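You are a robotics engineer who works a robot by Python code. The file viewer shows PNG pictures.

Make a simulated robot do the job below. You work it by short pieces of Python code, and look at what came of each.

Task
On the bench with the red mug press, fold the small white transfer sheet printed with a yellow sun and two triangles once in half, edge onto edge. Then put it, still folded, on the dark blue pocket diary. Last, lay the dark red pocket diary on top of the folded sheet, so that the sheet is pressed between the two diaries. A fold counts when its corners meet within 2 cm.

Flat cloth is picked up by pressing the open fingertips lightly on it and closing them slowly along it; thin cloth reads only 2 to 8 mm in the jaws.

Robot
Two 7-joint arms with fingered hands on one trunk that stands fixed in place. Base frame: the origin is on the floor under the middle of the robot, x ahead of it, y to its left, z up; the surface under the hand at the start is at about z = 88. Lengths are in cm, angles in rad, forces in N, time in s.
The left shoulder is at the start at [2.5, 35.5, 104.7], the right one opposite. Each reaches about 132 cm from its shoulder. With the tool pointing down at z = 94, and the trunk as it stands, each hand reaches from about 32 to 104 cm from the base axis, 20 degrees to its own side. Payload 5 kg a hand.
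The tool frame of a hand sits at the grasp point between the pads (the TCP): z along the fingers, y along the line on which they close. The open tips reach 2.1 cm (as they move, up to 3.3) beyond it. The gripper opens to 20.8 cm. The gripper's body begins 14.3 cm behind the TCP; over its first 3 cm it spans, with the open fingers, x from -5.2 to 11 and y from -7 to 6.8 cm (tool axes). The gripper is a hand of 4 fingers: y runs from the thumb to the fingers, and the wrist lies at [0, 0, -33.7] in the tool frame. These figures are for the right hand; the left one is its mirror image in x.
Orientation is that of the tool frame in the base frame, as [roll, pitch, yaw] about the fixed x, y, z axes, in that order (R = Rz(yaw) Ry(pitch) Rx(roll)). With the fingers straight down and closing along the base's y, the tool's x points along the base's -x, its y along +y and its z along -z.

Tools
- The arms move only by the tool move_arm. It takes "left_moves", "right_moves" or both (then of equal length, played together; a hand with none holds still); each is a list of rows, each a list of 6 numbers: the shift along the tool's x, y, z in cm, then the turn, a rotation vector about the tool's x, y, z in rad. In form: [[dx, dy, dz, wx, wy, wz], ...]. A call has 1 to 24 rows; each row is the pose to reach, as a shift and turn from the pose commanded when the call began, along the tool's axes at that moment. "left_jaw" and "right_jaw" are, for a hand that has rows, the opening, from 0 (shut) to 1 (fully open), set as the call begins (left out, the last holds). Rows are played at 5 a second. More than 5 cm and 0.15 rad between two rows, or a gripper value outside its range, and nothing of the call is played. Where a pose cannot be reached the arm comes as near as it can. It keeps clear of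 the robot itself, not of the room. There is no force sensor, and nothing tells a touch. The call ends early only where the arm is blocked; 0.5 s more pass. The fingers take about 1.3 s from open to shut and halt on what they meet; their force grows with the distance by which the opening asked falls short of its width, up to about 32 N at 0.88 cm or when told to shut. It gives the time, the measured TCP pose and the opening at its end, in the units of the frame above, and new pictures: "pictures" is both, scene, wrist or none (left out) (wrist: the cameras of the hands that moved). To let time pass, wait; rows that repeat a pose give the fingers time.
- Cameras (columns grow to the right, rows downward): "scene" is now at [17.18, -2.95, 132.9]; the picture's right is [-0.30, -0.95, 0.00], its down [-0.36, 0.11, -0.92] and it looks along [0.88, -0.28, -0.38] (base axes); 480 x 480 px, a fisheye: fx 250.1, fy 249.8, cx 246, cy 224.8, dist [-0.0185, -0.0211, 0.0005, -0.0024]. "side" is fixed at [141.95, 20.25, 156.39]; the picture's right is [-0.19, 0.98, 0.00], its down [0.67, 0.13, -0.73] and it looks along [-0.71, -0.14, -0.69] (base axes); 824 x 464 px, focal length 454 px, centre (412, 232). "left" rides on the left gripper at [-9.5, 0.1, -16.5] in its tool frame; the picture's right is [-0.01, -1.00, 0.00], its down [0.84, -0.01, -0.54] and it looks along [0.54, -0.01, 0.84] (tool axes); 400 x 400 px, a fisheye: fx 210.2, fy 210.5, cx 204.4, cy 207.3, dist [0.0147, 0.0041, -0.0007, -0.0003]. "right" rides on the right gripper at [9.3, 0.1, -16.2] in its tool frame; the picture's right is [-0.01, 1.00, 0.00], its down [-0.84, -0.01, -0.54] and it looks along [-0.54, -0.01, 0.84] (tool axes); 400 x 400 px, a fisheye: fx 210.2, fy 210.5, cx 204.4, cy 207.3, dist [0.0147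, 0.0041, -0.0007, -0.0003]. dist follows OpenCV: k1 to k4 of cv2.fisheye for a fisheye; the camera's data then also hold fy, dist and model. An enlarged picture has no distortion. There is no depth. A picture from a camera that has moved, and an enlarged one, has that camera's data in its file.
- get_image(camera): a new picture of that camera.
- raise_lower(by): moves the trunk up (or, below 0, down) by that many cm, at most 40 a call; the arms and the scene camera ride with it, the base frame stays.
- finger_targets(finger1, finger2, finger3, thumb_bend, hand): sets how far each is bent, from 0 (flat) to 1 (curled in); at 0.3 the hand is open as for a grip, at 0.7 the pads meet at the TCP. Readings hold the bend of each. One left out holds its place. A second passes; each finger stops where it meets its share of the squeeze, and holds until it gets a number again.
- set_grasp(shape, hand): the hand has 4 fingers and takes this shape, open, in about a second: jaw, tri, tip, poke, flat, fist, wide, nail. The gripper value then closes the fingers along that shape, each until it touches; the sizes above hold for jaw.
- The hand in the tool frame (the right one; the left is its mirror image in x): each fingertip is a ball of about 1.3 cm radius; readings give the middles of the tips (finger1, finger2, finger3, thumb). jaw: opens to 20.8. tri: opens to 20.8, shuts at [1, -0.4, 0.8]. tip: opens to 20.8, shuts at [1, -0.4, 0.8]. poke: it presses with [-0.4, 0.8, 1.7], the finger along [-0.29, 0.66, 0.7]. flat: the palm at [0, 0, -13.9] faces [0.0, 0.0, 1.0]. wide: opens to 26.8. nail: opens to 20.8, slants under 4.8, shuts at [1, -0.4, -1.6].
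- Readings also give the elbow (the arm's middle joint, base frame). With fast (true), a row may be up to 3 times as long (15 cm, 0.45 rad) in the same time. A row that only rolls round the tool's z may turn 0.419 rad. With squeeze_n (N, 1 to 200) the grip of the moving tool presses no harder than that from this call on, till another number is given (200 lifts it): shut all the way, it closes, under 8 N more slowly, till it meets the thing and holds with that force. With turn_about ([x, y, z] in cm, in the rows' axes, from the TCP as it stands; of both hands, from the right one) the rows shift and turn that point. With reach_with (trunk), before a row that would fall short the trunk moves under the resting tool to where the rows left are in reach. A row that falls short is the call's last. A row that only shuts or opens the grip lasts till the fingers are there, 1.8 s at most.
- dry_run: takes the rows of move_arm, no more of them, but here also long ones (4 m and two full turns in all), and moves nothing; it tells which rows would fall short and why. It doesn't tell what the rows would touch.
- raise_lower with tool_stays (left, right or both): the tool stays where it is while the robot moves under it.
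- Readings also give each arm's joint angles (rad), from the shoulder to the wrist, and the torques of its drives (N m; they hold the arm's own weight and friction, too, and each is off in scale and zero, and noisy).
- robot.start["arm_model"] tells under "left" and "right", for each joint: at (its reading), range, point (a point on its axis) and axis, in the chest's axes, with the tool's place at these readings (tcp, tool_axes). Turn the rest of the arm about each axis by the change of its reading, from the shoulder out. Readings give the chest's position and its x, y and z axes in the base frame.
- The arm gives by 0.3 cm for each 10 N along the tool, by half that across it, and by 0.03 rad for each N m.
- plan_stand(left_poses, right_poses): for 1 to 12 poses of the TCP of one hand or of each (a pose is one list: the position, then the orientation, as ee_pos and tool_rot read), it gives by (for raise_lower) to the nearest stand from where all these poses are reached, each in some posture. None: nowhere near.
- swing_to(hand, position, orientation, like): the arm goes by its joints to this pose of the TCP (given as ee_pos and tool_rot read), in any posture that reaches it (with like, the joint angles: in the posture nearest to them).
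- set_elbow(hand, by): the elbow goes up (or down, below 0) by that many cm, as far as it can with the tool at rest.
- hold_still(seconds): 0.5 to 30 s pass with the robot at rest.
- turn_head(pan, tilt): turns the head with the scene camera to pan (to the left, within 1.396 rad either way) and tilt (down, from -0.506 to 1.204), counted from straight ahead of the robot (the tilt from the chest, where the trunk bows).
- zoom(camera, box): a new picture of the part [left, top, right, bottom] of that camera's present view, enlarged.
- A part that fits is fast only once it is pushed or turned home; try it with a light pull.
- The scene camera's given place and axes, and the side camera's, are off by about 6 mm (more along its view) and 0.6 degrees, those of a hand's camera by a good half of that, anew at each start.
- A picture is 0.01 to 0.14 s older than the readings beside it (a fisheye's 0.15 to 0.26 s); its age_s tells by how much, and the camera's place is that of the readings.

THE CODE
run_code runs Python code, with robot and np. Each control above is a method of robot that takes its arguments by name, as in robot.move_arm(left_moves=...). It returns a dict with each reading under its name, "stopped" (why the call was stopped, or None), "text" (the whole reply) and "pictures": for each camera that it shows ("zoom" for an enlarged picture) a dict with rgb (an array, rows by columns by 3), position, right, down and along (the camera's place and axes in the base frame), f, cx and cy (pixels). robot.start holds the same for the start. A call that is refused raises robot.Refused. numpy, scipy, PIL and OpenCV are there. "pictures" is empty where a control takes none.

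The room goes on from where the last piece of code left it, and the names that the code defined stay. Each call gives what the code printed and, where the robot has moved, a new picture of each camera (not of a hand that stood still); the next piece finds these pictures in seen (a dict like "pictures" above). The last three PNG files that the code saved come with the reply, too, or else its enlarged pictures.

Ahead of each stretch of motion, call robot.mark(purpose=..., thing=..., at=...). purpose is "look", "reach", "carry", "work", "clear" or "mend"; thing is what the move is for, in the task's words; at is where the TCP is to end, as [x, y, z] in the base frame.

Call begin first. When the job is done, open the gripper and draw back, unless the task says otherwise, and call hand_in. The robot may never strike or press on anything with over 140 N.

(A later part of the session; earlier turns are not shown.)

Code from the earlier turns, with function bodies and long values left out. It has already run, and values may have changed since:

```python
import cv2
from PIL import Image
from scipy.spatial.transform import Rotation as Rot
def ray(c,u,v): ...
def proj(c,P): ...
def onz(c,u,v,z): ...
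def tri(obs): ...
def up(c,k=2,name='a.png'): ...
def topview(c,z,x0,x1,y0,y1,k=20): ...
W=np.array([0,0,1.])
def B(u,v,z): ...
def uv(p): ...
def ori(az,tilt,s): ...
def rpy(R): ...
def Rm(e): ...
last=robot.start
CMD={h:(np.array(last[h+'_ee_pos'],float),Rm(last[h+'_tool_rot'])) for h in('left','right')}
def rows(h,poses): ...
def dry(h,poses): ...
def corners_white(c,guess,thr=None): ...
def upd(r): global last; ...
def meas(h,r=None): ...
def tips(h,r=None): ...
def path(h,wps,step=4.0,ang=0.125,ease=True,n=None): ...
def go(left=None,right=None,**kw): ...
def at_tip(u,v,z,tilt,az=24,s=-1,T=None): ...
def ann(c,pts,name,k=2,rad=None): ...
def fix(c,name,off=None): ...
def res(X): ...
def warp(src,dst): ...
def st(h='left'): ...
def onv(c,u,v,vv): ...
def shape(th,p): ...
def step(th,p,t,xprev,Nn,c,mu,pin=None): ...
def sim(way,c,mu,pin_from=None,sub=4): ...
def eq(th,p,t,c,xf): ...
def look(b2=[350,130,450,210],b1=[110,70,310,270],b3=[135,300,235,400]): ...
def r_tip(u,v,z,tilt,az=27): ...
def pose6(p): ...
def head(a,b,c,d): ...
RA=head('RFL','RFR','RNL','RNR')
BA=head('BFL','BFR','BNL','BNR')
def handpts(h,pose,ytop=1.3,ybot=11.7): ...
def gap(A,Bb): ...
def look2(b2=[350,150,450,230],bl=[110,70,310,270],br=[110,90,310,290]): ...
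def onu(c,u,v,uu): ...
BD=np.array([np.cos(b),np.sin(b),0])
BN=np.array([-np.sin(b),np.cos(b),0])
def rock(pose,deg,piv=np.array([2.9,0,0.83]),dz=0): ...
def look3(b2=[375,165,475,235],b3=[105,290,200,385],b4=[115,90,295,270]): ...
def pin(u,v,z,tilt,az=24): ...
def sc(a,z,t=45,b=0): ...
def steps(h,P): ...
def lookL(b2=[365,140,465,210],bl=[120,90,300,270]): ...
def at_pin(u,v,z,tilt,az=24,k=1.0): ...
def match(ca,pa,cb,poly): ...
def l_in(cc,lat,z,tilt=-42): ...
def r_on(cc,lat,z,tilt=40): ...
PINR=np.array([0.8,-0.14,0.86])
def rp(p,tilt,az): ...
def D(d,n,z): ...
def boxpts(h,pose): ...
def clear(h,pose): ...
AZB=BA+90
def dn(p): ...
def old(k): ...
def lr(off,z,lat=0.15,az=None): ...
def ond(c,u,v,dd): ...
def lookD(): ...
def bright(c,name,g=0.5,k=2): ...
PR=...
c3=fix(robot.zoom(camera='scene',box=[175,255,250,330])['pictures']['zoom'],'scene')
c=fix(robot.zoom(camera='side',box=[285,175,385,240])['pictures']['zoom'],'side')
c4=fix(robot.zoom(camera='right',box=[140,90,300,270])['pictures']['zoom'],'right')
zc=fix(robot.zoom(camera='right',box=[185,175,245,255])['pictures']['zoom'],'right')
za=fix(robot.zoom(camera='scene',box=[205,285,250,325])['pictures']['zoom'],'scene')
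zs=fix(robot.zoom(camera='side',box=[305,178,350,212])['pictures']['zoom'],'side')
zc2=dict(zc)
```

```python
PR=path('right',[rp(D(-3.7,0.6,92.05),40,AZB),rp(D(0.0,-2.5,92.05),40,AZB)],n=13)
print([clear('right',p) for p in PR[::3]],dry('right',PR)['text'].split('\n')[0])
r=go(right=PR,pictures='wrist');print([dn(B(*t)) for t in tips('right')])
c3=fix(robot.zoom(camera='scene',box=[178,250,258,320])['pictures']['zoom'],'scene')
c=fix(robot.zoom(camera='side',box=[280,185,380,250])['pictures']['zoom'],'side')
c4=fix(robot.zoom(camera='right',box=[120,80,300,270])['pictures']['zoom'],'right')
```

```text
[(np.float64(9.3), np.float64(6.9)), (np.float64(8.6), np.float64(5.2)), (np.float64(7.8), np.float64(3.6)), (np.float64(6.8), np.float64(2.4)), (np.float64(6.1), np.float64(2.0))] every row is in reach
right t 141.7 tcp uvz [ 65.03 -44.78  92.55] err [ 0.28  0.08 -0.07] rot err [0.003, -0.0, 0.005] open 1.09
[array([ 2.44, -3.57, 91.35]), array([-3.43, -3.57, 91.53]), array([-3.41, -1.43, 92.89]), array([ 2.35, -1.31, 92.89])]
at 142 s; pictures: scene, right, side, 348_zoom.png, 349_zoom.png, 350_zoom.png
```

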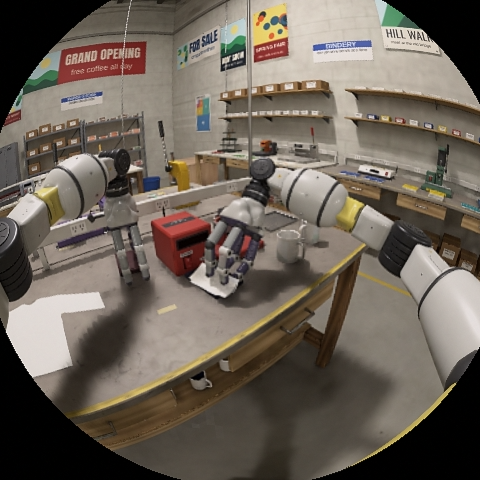

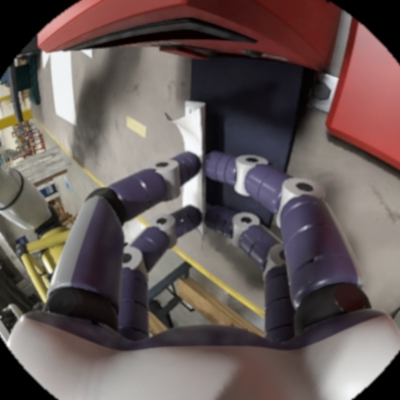

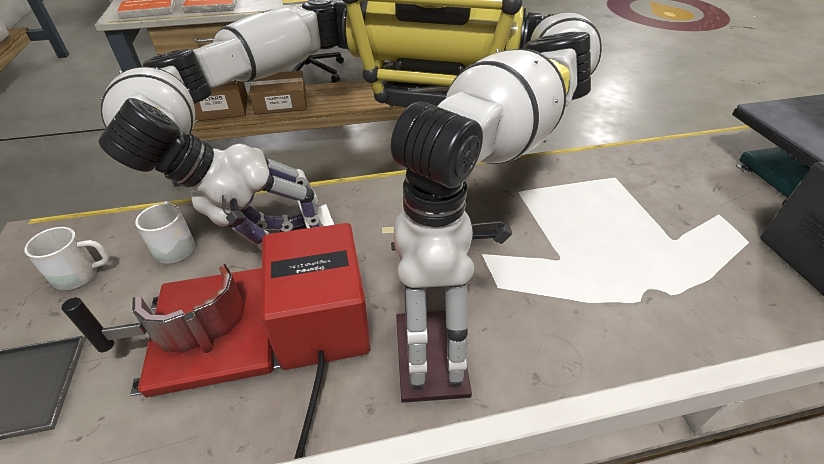

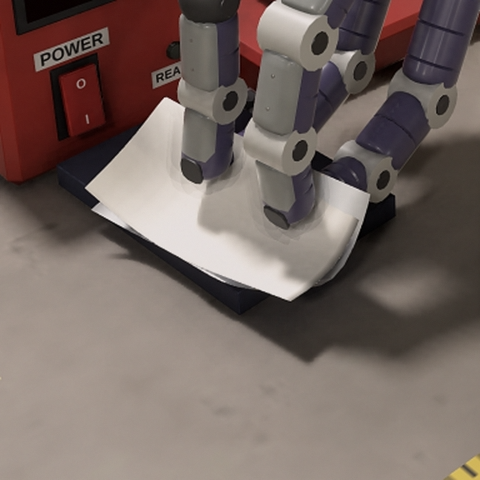

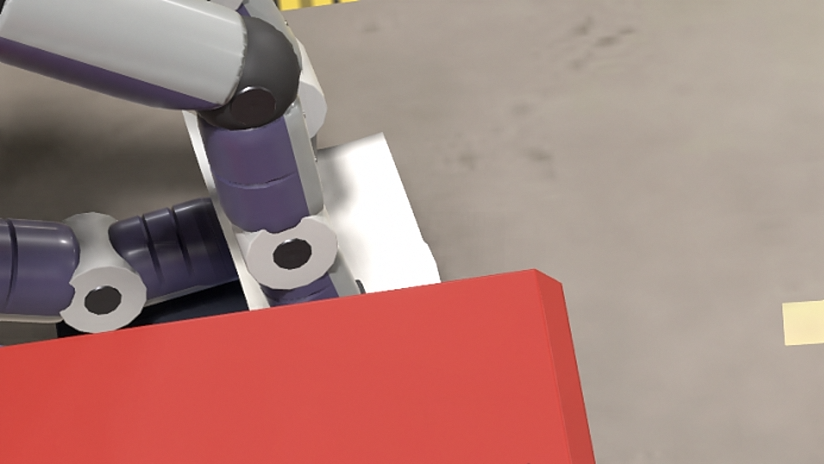

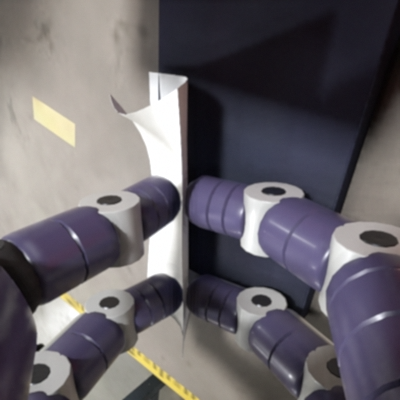

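```python
import inspect
r=robot.get_image(camera='scene'); sc=fix(r['pictures']['scene'],'scene')
r=robot.get_image(camera='side'); sd=fix(r['pictures']['side'],'side')
print(proj(sc,D(4,-4,89.5)), proj(sd,D(4,-4,89.5)))
```

```text
[213.47 277.02] [309.7  249.27]
at 142 s; pictures: none, as the robot has not moved
```

```python
c3=fix(robot.zoom(camera='scene',box=[170,235,270,325])['pictures']['zoom'],'scene')
c=fix(robot.zoom(camera='side',box=[255,190,375,280])['pictures']['zoom'],'side')
c4=fix(robot.zoom(camera='right',box=[50,30,330,310])['pictures']['zoom'],'right')
P0=[D(a,b,89.5) for a in(-8,8) for b in(-5.55,5.45)]
ann(c3,P0,'a.png',2);ann(c,P0,'b.png',2);ann(c4,P0,'c.png',2)
print(c3['rgb'].shape,c['rgb'].shape,c4['rgb'].shape)
```

```text
(480, 480, 3) (464, 824, 3) (400, 400, 3)
at 142 s; pictures: a.png, b.png, c.png
```

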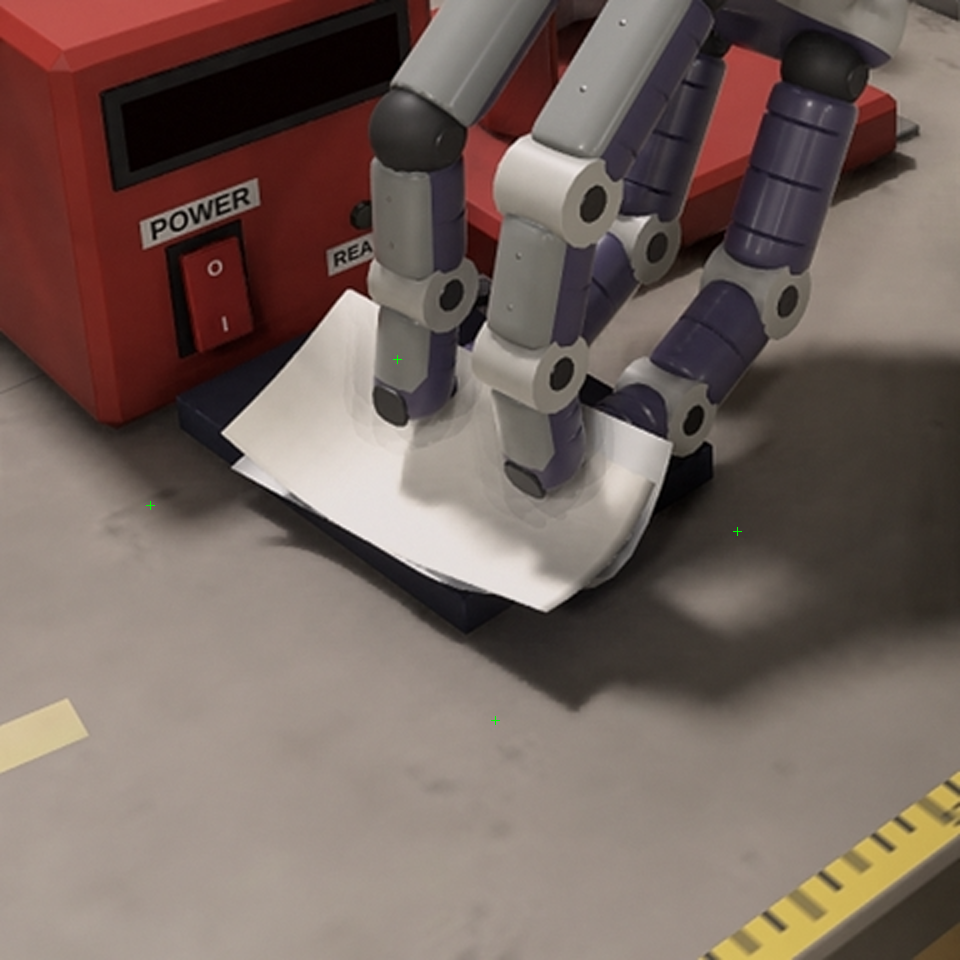

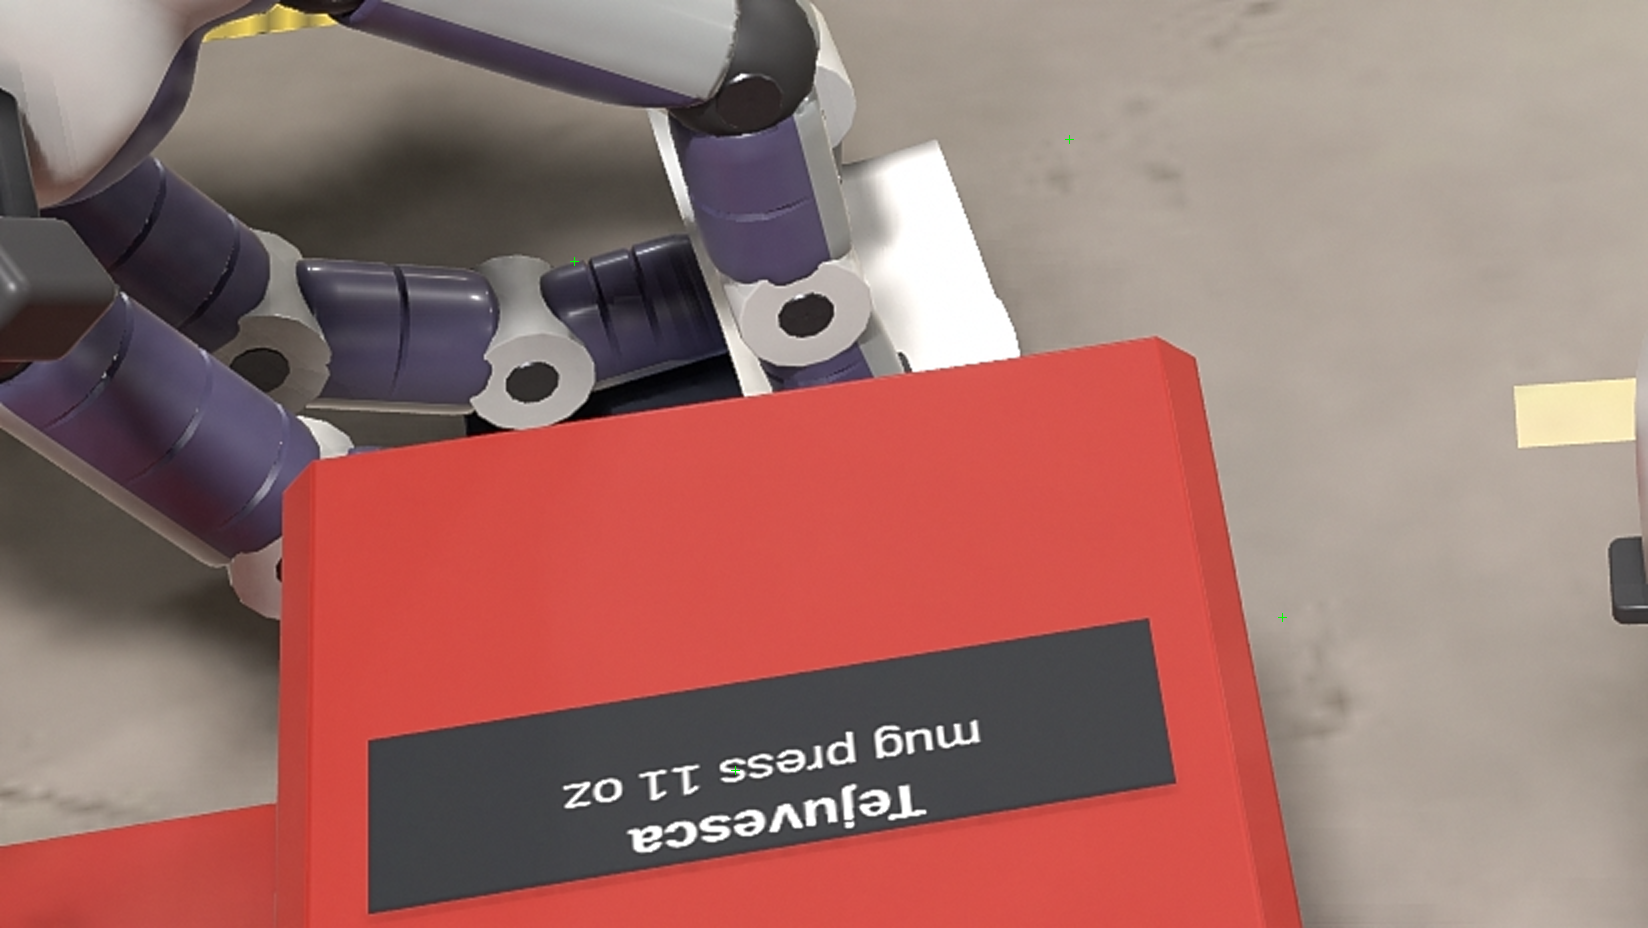

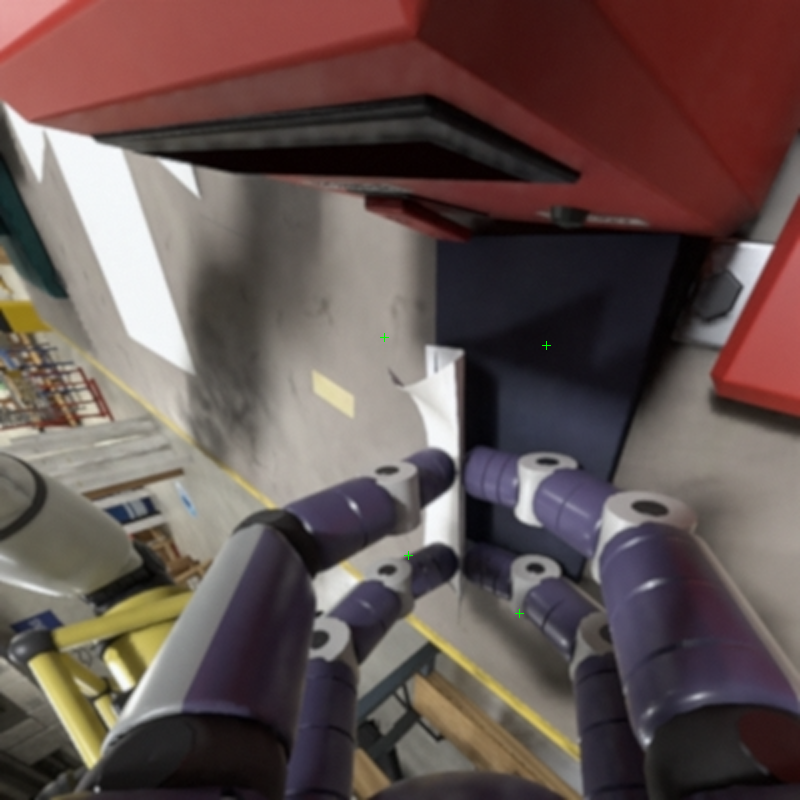

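```python
for nm,(u,v,z) in dict(flt=(178,398,89.5),flb=(180,425,88.05),nlt=(466,597,89.5),nlb=(467,632,88.05),nrt=(712,447,89.5),nrb=(712,478,88.05)).items():
    print(nm,dn(onz(c3,u/2,v/2,z)))
for nm,(u,v,z) in dict(flt=(438,240,89.5),frt=(680,236,89.5),nrt=(580,573,89.5)).items():
    print(nm,dn(onz(c4,u/2,v/2,z)))
cz=fix(robot.zoom(camera='scene',box=[190,262,250,300])['pictures']['zoom'],'scene')
Image.fromarray(cv2.resize(bright(cz['rgb']) if True else cz['rgb'],None,fx=2,fy=2,interpolation=cv2.INTER_CUBIC)).save('a.png')
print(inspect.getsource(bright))
```

```text
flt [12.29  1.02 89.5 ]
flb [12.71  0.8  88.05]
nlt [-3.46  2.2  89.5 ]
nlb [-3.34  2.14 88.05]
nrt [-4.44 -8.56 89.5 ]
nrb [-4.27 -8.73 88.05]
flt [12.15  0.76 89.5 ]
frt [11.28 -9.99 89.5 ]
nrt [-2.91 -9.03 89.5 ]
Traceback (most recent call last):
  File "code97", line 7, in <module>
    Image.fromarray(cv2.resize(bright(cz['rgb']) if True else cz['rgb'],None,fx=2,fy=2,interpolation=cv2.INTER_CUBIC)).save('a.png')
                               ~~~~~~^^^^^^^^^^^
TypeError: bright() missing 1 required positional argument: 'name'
at 142 s; pictures: 357_zoom.png
```

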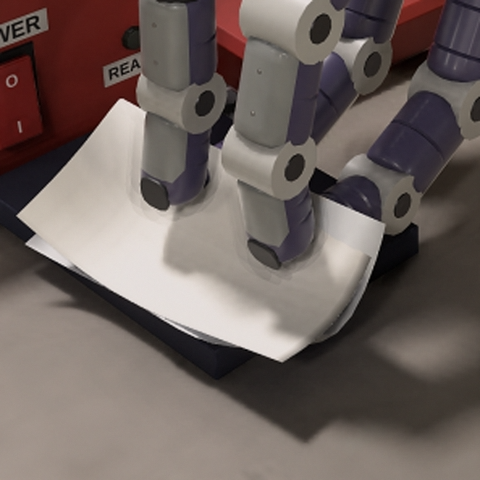

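```python
print('PINR',PINR)
for nm,(u,v,z) in dict(basecorner=(712,378,90.5),basecorner0=(716,400,88.05),plate=(675,340,88.3),plate2=(725,347,88.3)).items():
    print(nm,dn(onz(c4,u/2,v/2,z)))
print(last['text'])
```

```text
PINR [ 0.8  -0.14  0.86]
basecorner [  7.35 -12.33  90.5 ]
basecorner0 [  6.28 -12.37  88.05]
plate [  8.28 -10.39  88.3 ]
plate2 [  8.11 -12.11  88.3 ]
clock: 141.7
left_ee_pos: [94.92, 14.27, 92.32]
left_tool_rot: [3.139, -0.002, -1.3]
left_opening: 20.8
left_shape: jaw
left_bend: [0.3, 0.3, 0.3, 0.3]
left_fingertips: [[-2.9, 11.65, 0.92], [2.95, 11.56, 0.9], [2.93, -11.73, 0.94], [-2.95, -11.68, 0.83]]
left_joint angles: [1.857, -0.005, -1.812, 0.463, -1.232, 1.709, 0.728]
left_joint torques: [78.1, -1.8, 9.81, -5.16, 0.93, -0.73, 0.93]
left_elbow: [51.64, 31.77, 118.38]
right_ee_pos: [77.62, -14.46, 92.55]
right_tool_rot: [-2.441, -0.002, 0.586]
right_opening: 1.09
right_shape: fingers
right_bend: [0.71, 0.71, 0.69, 0.7]
right_fingertips: [[2.94, 1.13, 0.62], [-2.93, 0.98, 0.5], [-2.89, -1.53, 0.84], [2.87, -1.59, 0.91]]
right_joint angles: [1.6, 0.463, -1.299, 1.068, -0.981, 1.756, -1.405]
right_joint torques: [70.89, 1.34, 23.4, 4.73, 3.3, -0.89, -0.39]
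right_elbow: [49.63, -55.02, 107.13]
right joints allow a turn about the tool's z of: [4.887, -1.571]
trunk travel left (down, up): [-43.5, 18.6]
chest position: [0.4, 0.0, 105.57]
chest axes: [[0.9999, 0.0, -0.016], [0.0, 1.0, 0.0], [0.016, 0.0, 0.9999]]
head pan, tilt: [-0.305, 0.391]
at 142 s; pictures: none, as the robot has not moved
```

```python
def eul(R): return Rot.from_matrix(R).as_euler('xyz').tolist()
def P6(p): return list(map(float,p[0]))+eul(p[1])
# blue diary now
BC2=D(3.95,-3.9,89.5);BA2=BA-4.8
bd2=np.array([np.cos(np.radians(BA2)),np.sin(np.radians(BA2)),0]);bn2=np.cross(W,bd2)
def lb(c,head,z,off=3.7):
    a=np.radians(head);p=c-off*np.array([np.cos(a),np.sin(a),0]);p[2]=z
    return (p,ori(head+90,0,-1))
g=lb(BC2,BA2,90.3);print(dn(g[0]),'cam',dn(g[0]+g[1]@np.array([-9.5,0,-16.5])),clear('left',g))
print(dry('left',[lr(9,100),(D(0,8,102),ori(BA2+70,0,-1)),lb(BC2,BA2,96),g,lb(D(-1.5,0.7,89.5),BA,90.3)])['text'])
for az,P in((90,(58,-12,106)),(75,(60,-10,106)),(100,(60,-12,106))):
    pr=rp(P,90,az)
    print(az,dry('right',[rp(D(-2,-1.5,97),42,AZB),rp((56,-28,104),65,(AZB+az)/2),pr])['text'])
```

```text
[ 0.26 -3.59 90.3 ] cam [ -9.2  -2.8 106.8] (np.float64(16.2), np.float64(6.2))
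left hand would fall short: row 5 (row 5: the arm would meet the robot's body; short by 3.6 cm and 0.052 rad; another posture of the arm reaches the last pose; with reach_with the robot looks for a place from which the rows are in reach)
left fingertips at the last pose, as now bent (base frame): [[75.5, -25.3, 89.5], [80.3, -22.1, 89.5], [67.5, -2.6, 89.5], [62.6, -5.8, 89.5]]
90 every row is in reach
right fingertips at the last pose, as now bent (base frame): [[60.3, -12.2, 104.7], [54.5, -12.2, 104.8], [54.5, -11.9, 107.3], [60.3, -11.9, 107.3]]
75 every row is in reach
right fingertips at the last pose, as now bent (base frame): [[62.1, -10.7, 104.7], [56.5, -9.3, 104.8], [56.6, -9.0, 107.3], [62.2, -10.5, 107.3]]
100 every row is in reach
right fingertips at the last pose, as now bent (base frame): [[62.3, -11.8, 104.7], [56.6, -12.9, 104.8], [56.5, -12.6, 107.3], [62.2, -11.5, 107.3]]
at 142 s; pictures: scene, side
```

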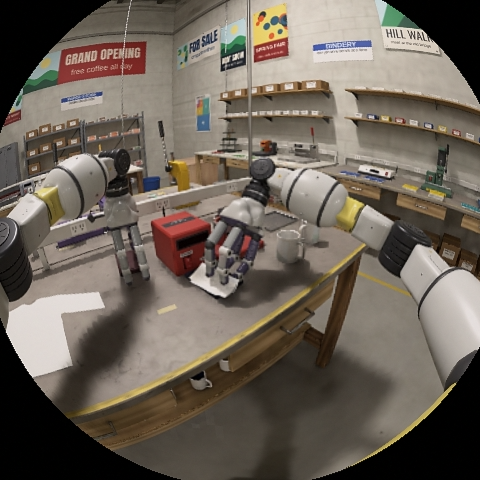

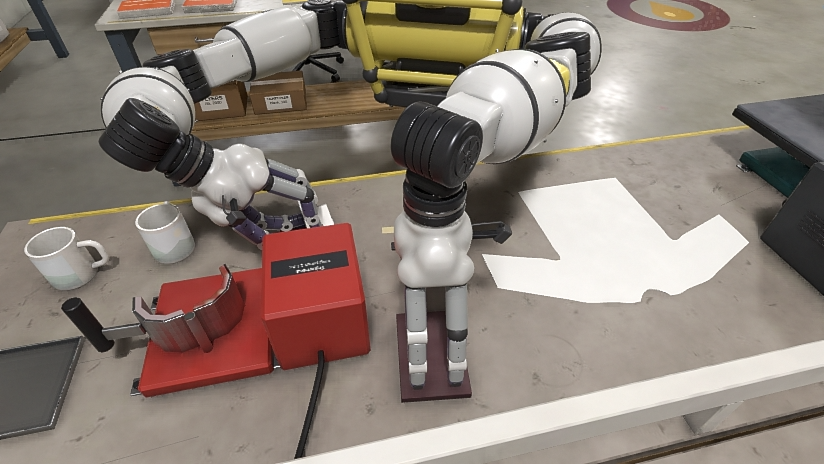

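```python
tgt=rp(D(-2.8,-1.8,98.0),42,AZB)
robot.mark(purpose='mend',thing='folded transfer sheet, off the blue diary',at=tgt[0].tolist())
P=path('right',[rp(D(-1.3,-2.1,93.8),40,AZB),tgt],n=6)
print([clear('right',p) for p in P],steps('right',P))
r=go(right=P)
c3=fix(robot.zoom(camera='scene',box=[170,225,270,325])['pictures']['zoom'],'scene')
c=fix(robot.zoom(camera='side',box=[255,165,375,255])['pictures']['zoom'],'side')
c4=fix(robot.zoom(camera='right',box=[130,130,270,290])['pictures']['zoom'],'right')
bright(c3,'a.png',0.8);bright(c,'b.png',1.2,1.5);bright(c4,'c.png',0.8)
```

```text
[(np.float64(6.5), np.float64(2.5)), (np.float64(7.3), np.float64(3.0)), (np.float64(8.1), np.float64(4.0)), (np.float64(8.9), np.float64(5.1)), (np.float64(9.6), np.float64(6.1)), (np.float64(9.9), np.float64(6.6))] (np.float64(1.51), 0.012)
right t 143.4 tcp uvz [ 62.09 -44.72  98.42] err [ 0.22 -0.08 -0.13] rot err [0.003, -0.002, 0.005] open 1.09
at 143 s; pictures: scene, right, side, a.png, b.png, c.png
```

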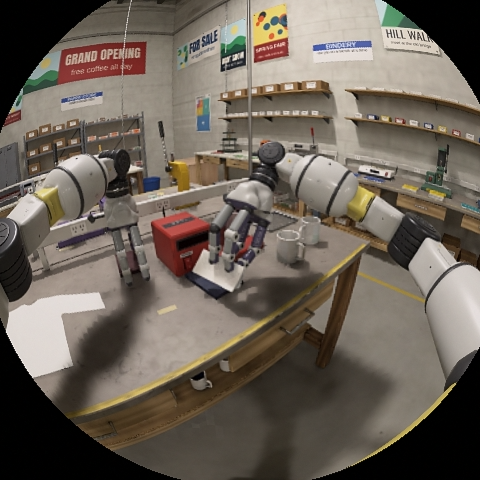

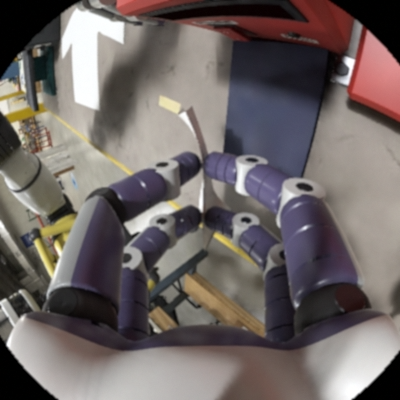

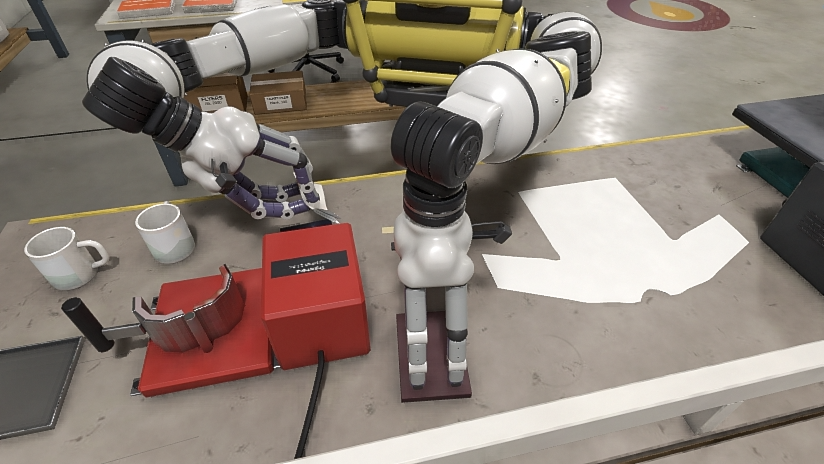

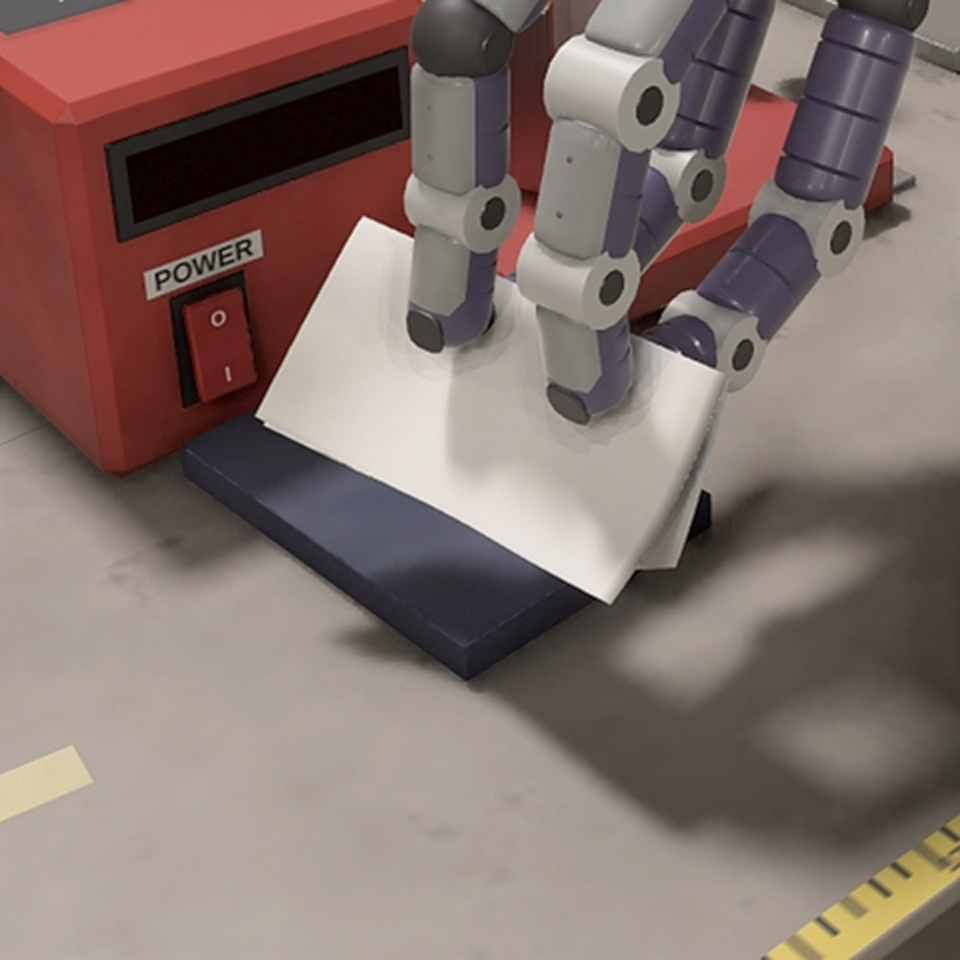

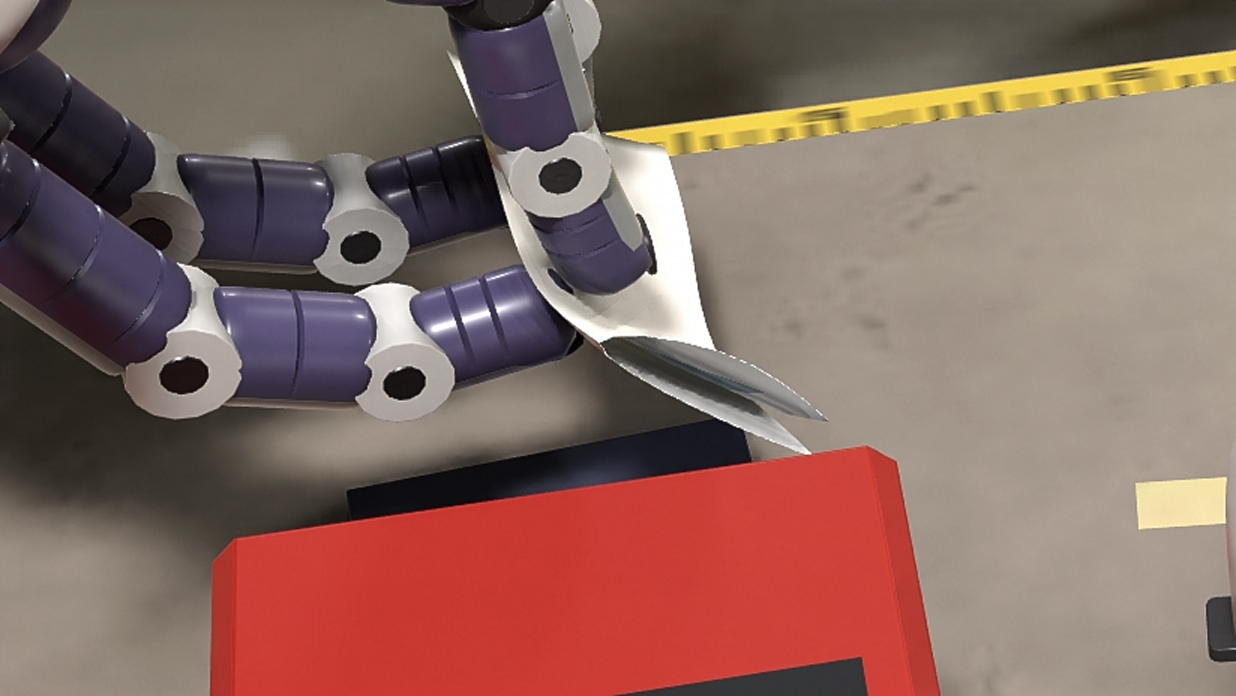

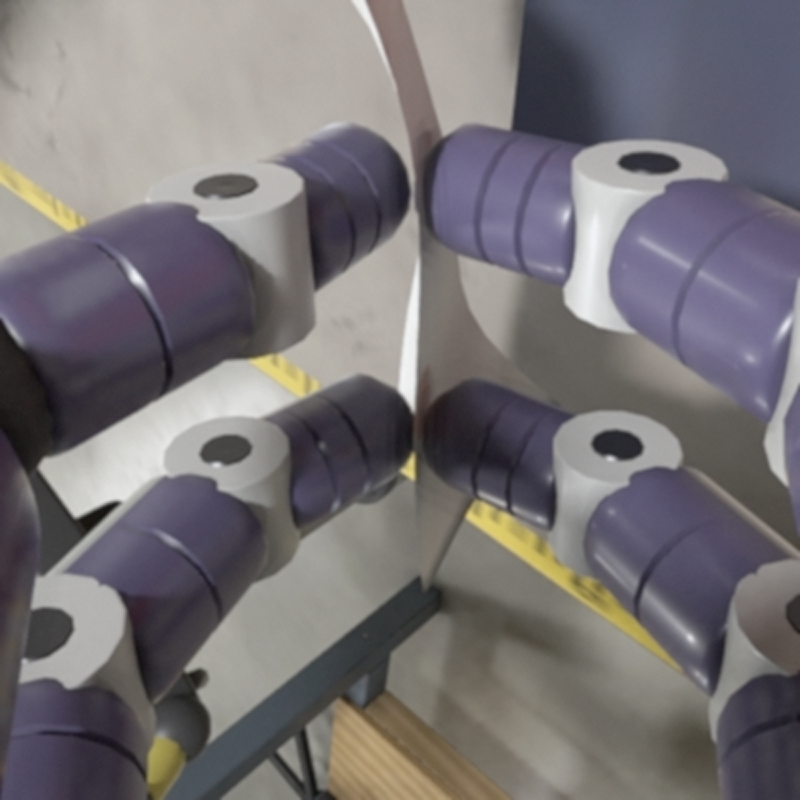

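```python
cz=fix(robot.zoom(camera='scene',box=[215,255,255,295])['pictures']['zoom'],'scene')
cr=fix(robot.zoom(camera='right',box=[185,165,255,255])['pictures']['zoom'],'right')
bright(cz,'a.png',0.8);bright(cr,'c.png',0.7)
pR,RR=meas('right')
def tl(p): return np.round(RR.T@(p-pR),2)
for nm,o in dict(botnear=[(c3,678/2,568/2),(c4,562/2,405/2)],foldnear=[(c3,728/2,377/2),(c4,425/2,592/2),(c,447/1.5,50/1.5)],topnear=[(c3,611/2,603/2),(c,667/1.5,148/1.5)],topfar=[(c3,256/2,414/2),(c,828/1.5,421/1.5)],botfar=[(c3,263/2,423/2),(c,811/1.5,454/1.5)],foldfar=[(c3,362/2,217/2),(c,604/1.5,344/1.5)]).items():
    p,e=tri(o);print(nm,dn(p),'tool',tl(p),e)
```

```text
botnear [-8.61 -2.1  92.27] tool [-5.23  3.73  4.9 ] [0.04, 0.04]
foldnear [-10.03  -2.99  99.25] tool [-6.63 -0.3  -0.88] [0.1, 0.17, 0.13]
topnear [-10.03   2.53  94.47] tool [-6.61 -1.19  6.37] [0.02, 0.02]
topfar [ 4.26  3.48 95.45] tool [ 7.68 -2.47  6.26] [0.02, 0.02]
botfar [ 4.58  2.92 94.73] tool [ 8.   -1.57  6.43] [0.09, 0.09]
foldfar [  4.7   -1.84 100.14] tool [ 8.11 -1.66 -0.78] [0.0, 0.0]
at 143 s; pictures: a.png, c.png
```

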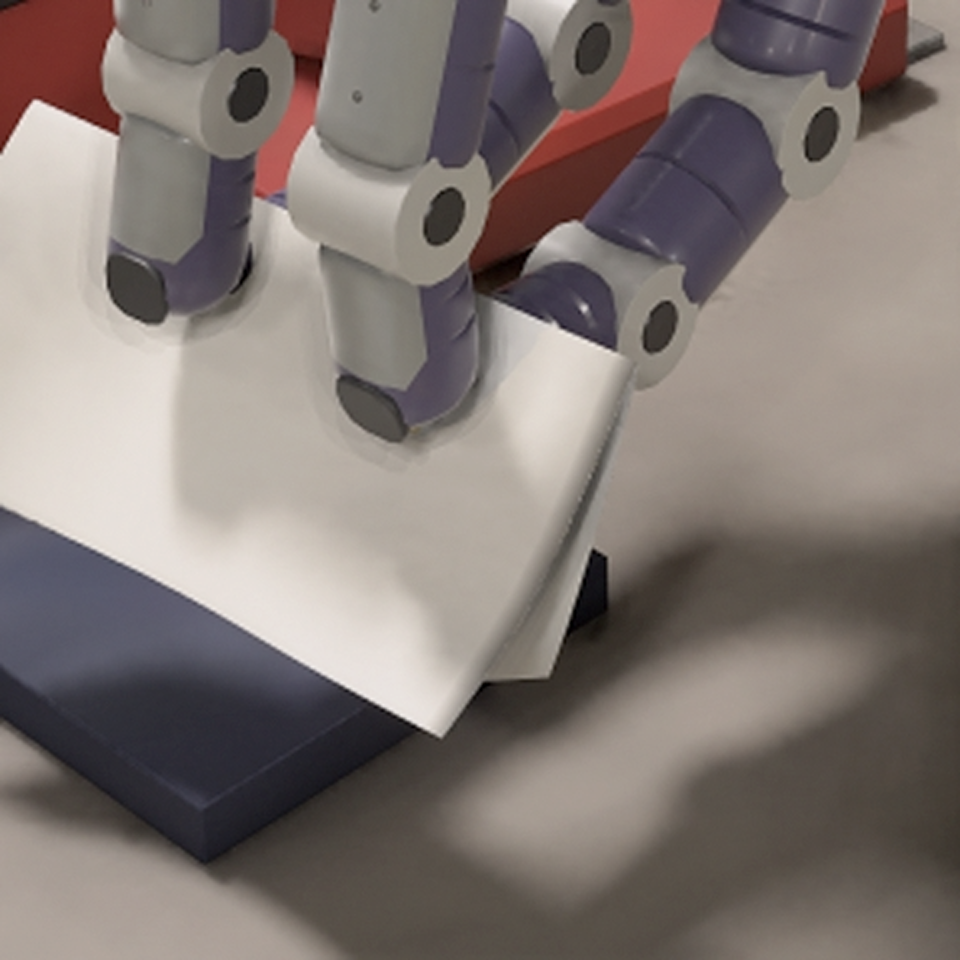

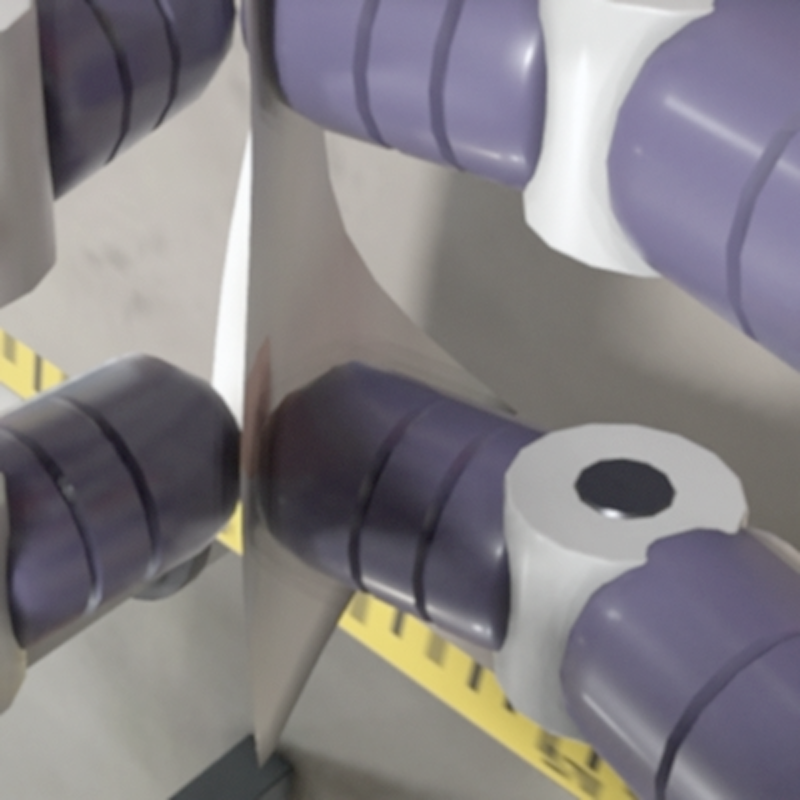

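```python
for nm,(u,v,z) in dict(flt=(184,444,89.5),nlt=(466,648,89.5),nlb=(467,680,88.05),nrt=(709,492,89.5),nrb=(711,524,88.05)).items():
    print(nm,dn(onz(c3,u/2,v/2,z)))
print('side',dn(onz(c,347/1.5,490/1.5,89.5)),dn(onz(c,743/1.5,417/1.5,89.5)))
def fclear(h,pose,y=11.7):
    q,rad=handpts(h,pose,y,y);q=np.array([uv(a) for a in q])
    out=[]
    for lo,hi in (([77.2,-51.3,88],[96.5,-36.4,103.2]),([73.5,-75,88],[96.5,-52.3,91])):
        out.append(round(float((np.linalg.norm(np.maximum(np.maximum(np.array(lo)-q,q-np.array(hi)),0),axis=1)-rad).min()),1))
    return out
print(uv(D(7.3,-12.3,90)),uv(D(12.3,-1,92)))
gB=lb(BC2,BA2,90.3);BCn=D(-1.3,0.5,89.5);gB2=lb(BCn,BA,90.35)
def up(p,dz): return (p[0]+dz*W,p[1])
wait=rp(D(-23,-13,101),40,AZB-8)
PL=path('left',[(np.array([89,15,97.5]),ori(RA+18,0,-1)),(np.array([77,5,99]),ori(RA+60,0,-1)),(D(-2,-1.5,97),ori(BA2+86,0,-1)),up(gB,3.2)],n=20)
PR=path('right',[rp(D(-12,-5,100),41,AZB-3),wait],n=10);PR+= [PR[-1]]*10
print(steps('left',PL),steps('right',PR))
for a,b in zip(PL,PR): print(np.round(dn(a[0]),1),fclear('left',a,8.6),clear('left',a),clear('right',b),round(gap(handpts('left',a,8.6,8.6),handpts('right',b,1.3,1.3)),1))
print(gap(handpts('left',gB2,8.6,8.6),handpts('right',wait,1.3,1.3)),fclear('left',gB,8.6))
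print(robot.dry_run(left_moves=rows('left',PL+[gB,gB2]),right_moves=rows('right',PR+[wait,wait]))['text'])
```

```text
flt [12.31  0.87 89.5 ]
nlt [-3.61  2.35 89.5 ]
nlb [-3.39  2.21 88.05]
nrt [-4.31 -8.66 89.5 ]
nrb [-4.25 -8.81 88.05]
side [-4.64 -8.55 89.5 ] [-3.49  2.48 89.5 ]
[ 74.21 -52.58  90.  ] [ 77.32 -40.62  92.  ]
(np.float64(3.64), 0.102) (np.float64(2.85), 0.018)
[29.2 12.1 93.1] [6.6, 22.4] (np.float64(44.0), np.float64(6.7)) (np.float64(9.9), np.float64(7.6)) 22.6
[28.1 13.2 94.8] [7.9, 24.0] (np.float64(44.2), np.float64(8.7)) (np.float64(9.9), np.float64(9.8)) 23.8
[26.5 14.4 96.7] [8.2, 24.6] (np.float64(44.3), np.float64(10.3)) (np.float64(9.7), np.float64(12.7)) 25.4
[25.  15.4 97.5] [8.1, 24.7] (np.float64(44.3), np.float64(11.0)) (np.float64(9.4), np.float64(15.5)) 27.1
[23.2 16.1 97.9] [7.8, 24.5] (np.float64(43.8), np.float64(11.2)) (np.float64(9.2), np.float64(18.2)) 28.5
[20.9 16.5 98.3] [7.1, 23.9] (np.float64(43.0), np.float64(11.2)) (np.float64(9.5), np.float64(21.0)) 29.5
[18.5 16.6 98.5] [6.6, 23.0] (np.float64(41.9), np.float64(11.0)) (np.float64(10.1), np.float64(23.7)) 30.3
[16.  16.3 98.7] [6.3, 21.8] (np.float64(40.6), np.float64(11.0)) (np.float64(11.1), np.float64(26.5)) 31.0
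[13.6 15.7 98.9] [6.3, 20.5] (np.float64(39.2), np.float64(11.2)) (np.float64(12.2), np.float64(28.7)) 31.2
[11.4 14.8 99. ] [6.4, 19.1] (np.float64(37.7), np.float64(11.2)) (np.float64(12.8), np.float64(29.8)) 30.3
[ 9.8 13.6 99. ] [6.5, 17.6] (np.float64(36.2), np.float64(11.0)) (np.float64(12.8), np.float64(29.8)) 28.5
[ 8.1 11.8 99. ] [6.8, 15.7] (np.float64(34.4), np.float64(10.8)) (np.float64(12.8), np.float64(29.8)) 25.8
[ 6.1  9.3 98.9] [7.5, 13.4] (np.float64(31.9), np.float64(10.6)) (np.float64(12.8), np.float64(29.8)) 22.4
[ 3.9  6.5 98.6] [7.8, 11.2] (np.float64(29.0), np.float64(10.6)) (np.float64(12.8), np.float64(29.8)) 18.9
[ 1.7  3.6 98.4] [6.9, 9.5] (np.float64(26.3), np.float64(10.7)) (np.float64(12.8), np.float64(29.8)) 15.7
[-0.2  1.1 98. ] [7.5, 8.6] (np.float64(24.0), np.float64(11.2)) (np.float64(12.8), np.float64(29.8)) 13.3
[-1.5 -0.8 97.5] [8.8, 8.0] (np.float64(22.1), np.float64(11.8)) (np.float64(12.8), np.float64(29.8)) 12.1
[-2.  -1.7 96.7] [9.3, 7.2] (np.float64(20.9), np.float64(11.7)) (np.float64(12.8), np.float64(29.8)) 12.1
[-0.6 -2.9 94.7] [7.6, 4.5] (np.float64(18.8), np.float64(9.1)) (np.float64(12.8), np.float64(29.8)) 12.0
[ 0.3 -3.6 93.5] [6.5, 3.0] (np.float64(17.6), np.float64(7.5)) (np.float64(12.8), np.float64(29.8)) 11.8
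10.544950883968292 [6.3, 2.6]
left hand would fall short: row 22 (row 22: the arm would meet the robot's body; short by 3.5 cm and 0.035 rad; another posture of the arm reaches the last pose; with reach_with the robot looks for a place from which the rows are in reach)
left fingertips at the last pose, as now bent (base frame): [[75.7, -25.4, 89.5], [80.5, -22.1, 89.5], [67.8, -2.6, 89.5], [62.8, -5.9, 89.5]]
right fingertips at the last pose, as now bent (base frame): [[66.8, -35.1, 100.3], [61.6, -37.5, 100.4], [60.7, -35.6, 101.8], [65.9, -33.1, 101.8]]
at 143 s; pictures: scene, side
```

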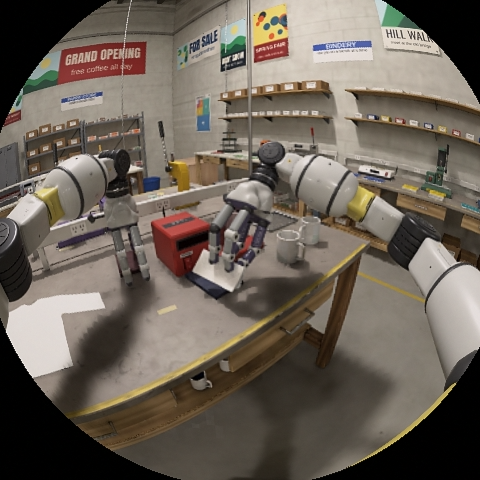

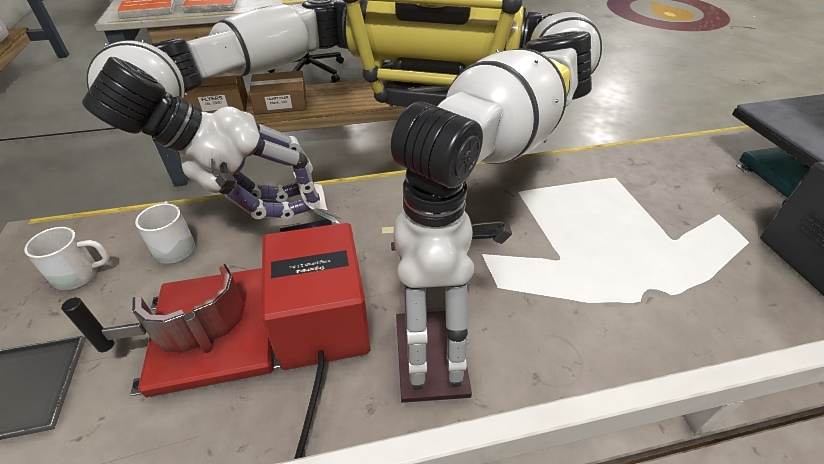

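```python
def t1(P,**k): 
    t=dry('left',P)['text'].split('\n')[0];print(t[:230])
pre=[PL[4],PL[10],PL[16],gB]
for dd in (-1,-2,-3,-4,-5): 
    print(dd,end=' ');t1(pre+[(D(dd,-3.6+(0.26-dd)*0.78,90.3),ori(BA+90,0,-1))])
print('direct');t1([PL[4],PL[10],up(gB2,8),gB2])
print('far');t1([PL[4],PL[10],(D(-12,8,98),gB2[1])])
print('red pose');t1([PL[4],(D(-2,12,98),ori(BA,0,-1)),(D(-1.3,6,91.8),ori(BA,0,-1)),(D(-1.3,0.5,91.8),ori(BA,0,-1))])
print(robot.plan_stand(left_poses=[P6(gB),P6(gB2)])['text'])
```

```text
-1 left hand would fall short: row 5 (row 5: the arm would meet the robot's body; short by 0.6 cm and 0.035 rad; another posture of the arm reaches the last pose; with reach_with the robot looks for a place from which the rows are in
-2 left hand would fall short: row 5 (row 5: the arm would meet the robot's body; short by 1.2 cm and 0.035 rad; another posture of the arm reaches the last pose; with reach_with the robot looks for a place from which the rows are in
-3 left hand would fall short: row 5 (row 5: the arm would meet the robot's body; short by 1.8 cm and 0.035 rad; another posture of the arm reaches the last pose; with reach_with the robot looks for a place from which the rows are in
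-4 left hand would fall short: row 5 (row 5: the arm would meet the robot's body; short by 2.6 cm and 0.035 rad; another posture of the arm reaches the last pose; with reach_with the robot looks for a place from which the rows are in
-5 left hand would fall short: row 5 (row 5: the arm would meet the robot's body; short by 3.5 cm and 0.035 rad; another posture of the arm reaches the last pose; with reach_with the robot looks for a place from which the rows are in
direct
left hand would fall short: row 3, 4 (row 3: the arm would meet the robot's body; short by 0.8 cm and 0.035 rad; another posture of the arm reaches the last pose; with reach_with the robot looks for a place from which the rows are
far
every row is in reach
red pose
every row is in reach
by: 0.0
at 143 s; pictures: scene, side
```

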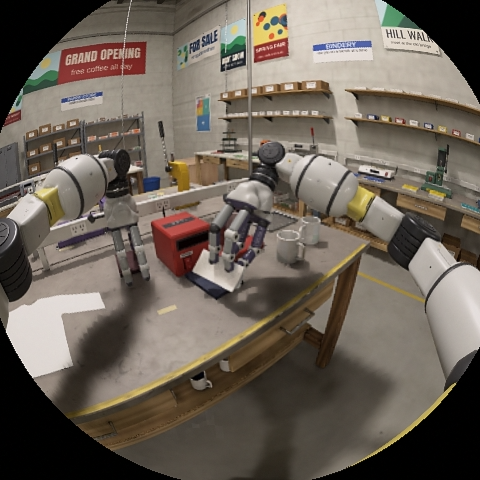

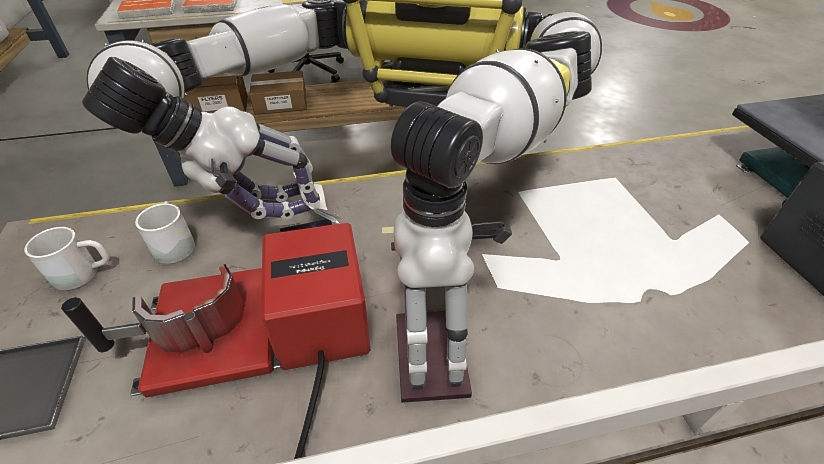

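```python
for az in (BA+90,BA+85,BA+80,BA+60,BA+30,BA+100):
    print(round(az),end=' ');t1(pre[:3]+[(D(-5,0.5,90.3),ori(az,0,-1))])
print('lean')
for ln in (-10,-5,5,10):
    Rl=Rot.from_rotvec(np.radians(ln)*BN).as_matrix()
    print(ln,end=' ');t1(pre[:3]+[(gB[0],Rl@gB[1]),(gB2[0],Rl@gB2[1])])
for ln in (-10,-5,5,10):
    Rl=Rot.from_rotvec(np.radians(ln)*BD).as_matrix()
    print('roll',ln,end=' ');t1(pre[:3]+[(gB[0],Rl@gB[1]),(gB2[0],Rl@gB2[1])])
print('cam far');t1([(PL[4][0],ori(RA-15,0,-1)),(PL[10][0],ori(RA-50,0,-1)),(gB[0],ori(BA2-90,0,-1)),(gB2[0],ori(BA-90,0,-1))])
print(clear('left',(gB[0],ori(BA2-90,0,-1))))
```

```text
123 left hand would fall short: row 4 (row 4: the arm would meet the robot's body; short by 1.9 cm and 0.052 rad; another posture of the arm reaches the last pose; with reach_with the robot looks for a place from which the rows are in
118 every row is in reach
113 every row is in reach
93 every row is in reach
63 every row is in reach
133 left hand would fall short: row 4 (row 4: the arm would meet the robot's body; short by 4.2 cm and 0.209 rad; another posture of the arm reaches the last pose; with reach_with the robot looks for a place from which the rows are in
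lean
-10 left hand would fall short: row 4, 5 (row 4: the arm would meet the robot's body; short by 2.0 cm and 0.052 rad; another posture of the arm reaches the last pose; with reach_with the robot looks for a place from which the rows are
-5 left hand would fall short: row 5 (row 5: the arm would meet the robot's body; short by 6.6 cm and 0.087 rad; another posture of the arm reaches the last pose; with reach_with the robot looks for a place from which the rows are in
5 every row is in reach
10 every row is in reach
roll -10 every row is in reach
roll -5 left hand would fall short: row 5 (row 5: the arm would meet the robot's body; short by 1.6 cm and 0.017 rad; another posture of the arm reaches the last pose; with reach_with the robot looks for a place from which the rows are in
roll 5 left hand would fall short: row 4, 5 (row 4: the arm would meet the robot's body; short by 0.5 cm and 0.017 rad; another posture of the arm reaches the last pose; with reach_with the robot looks for a place from which the rows are
roll 10 left hand would fall short: row 4, 5 (row 4: the arm would meet the robot's body; short by 4.7 cm and 0.14 rad; another posture of the arm reaches the last pose; with reach_with the robot looks for a place from which the rows are 
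cam far
every row is in reach
(np.float64(16.2), np.float64(2.0))
at 143 s; pictures: scene, side
```

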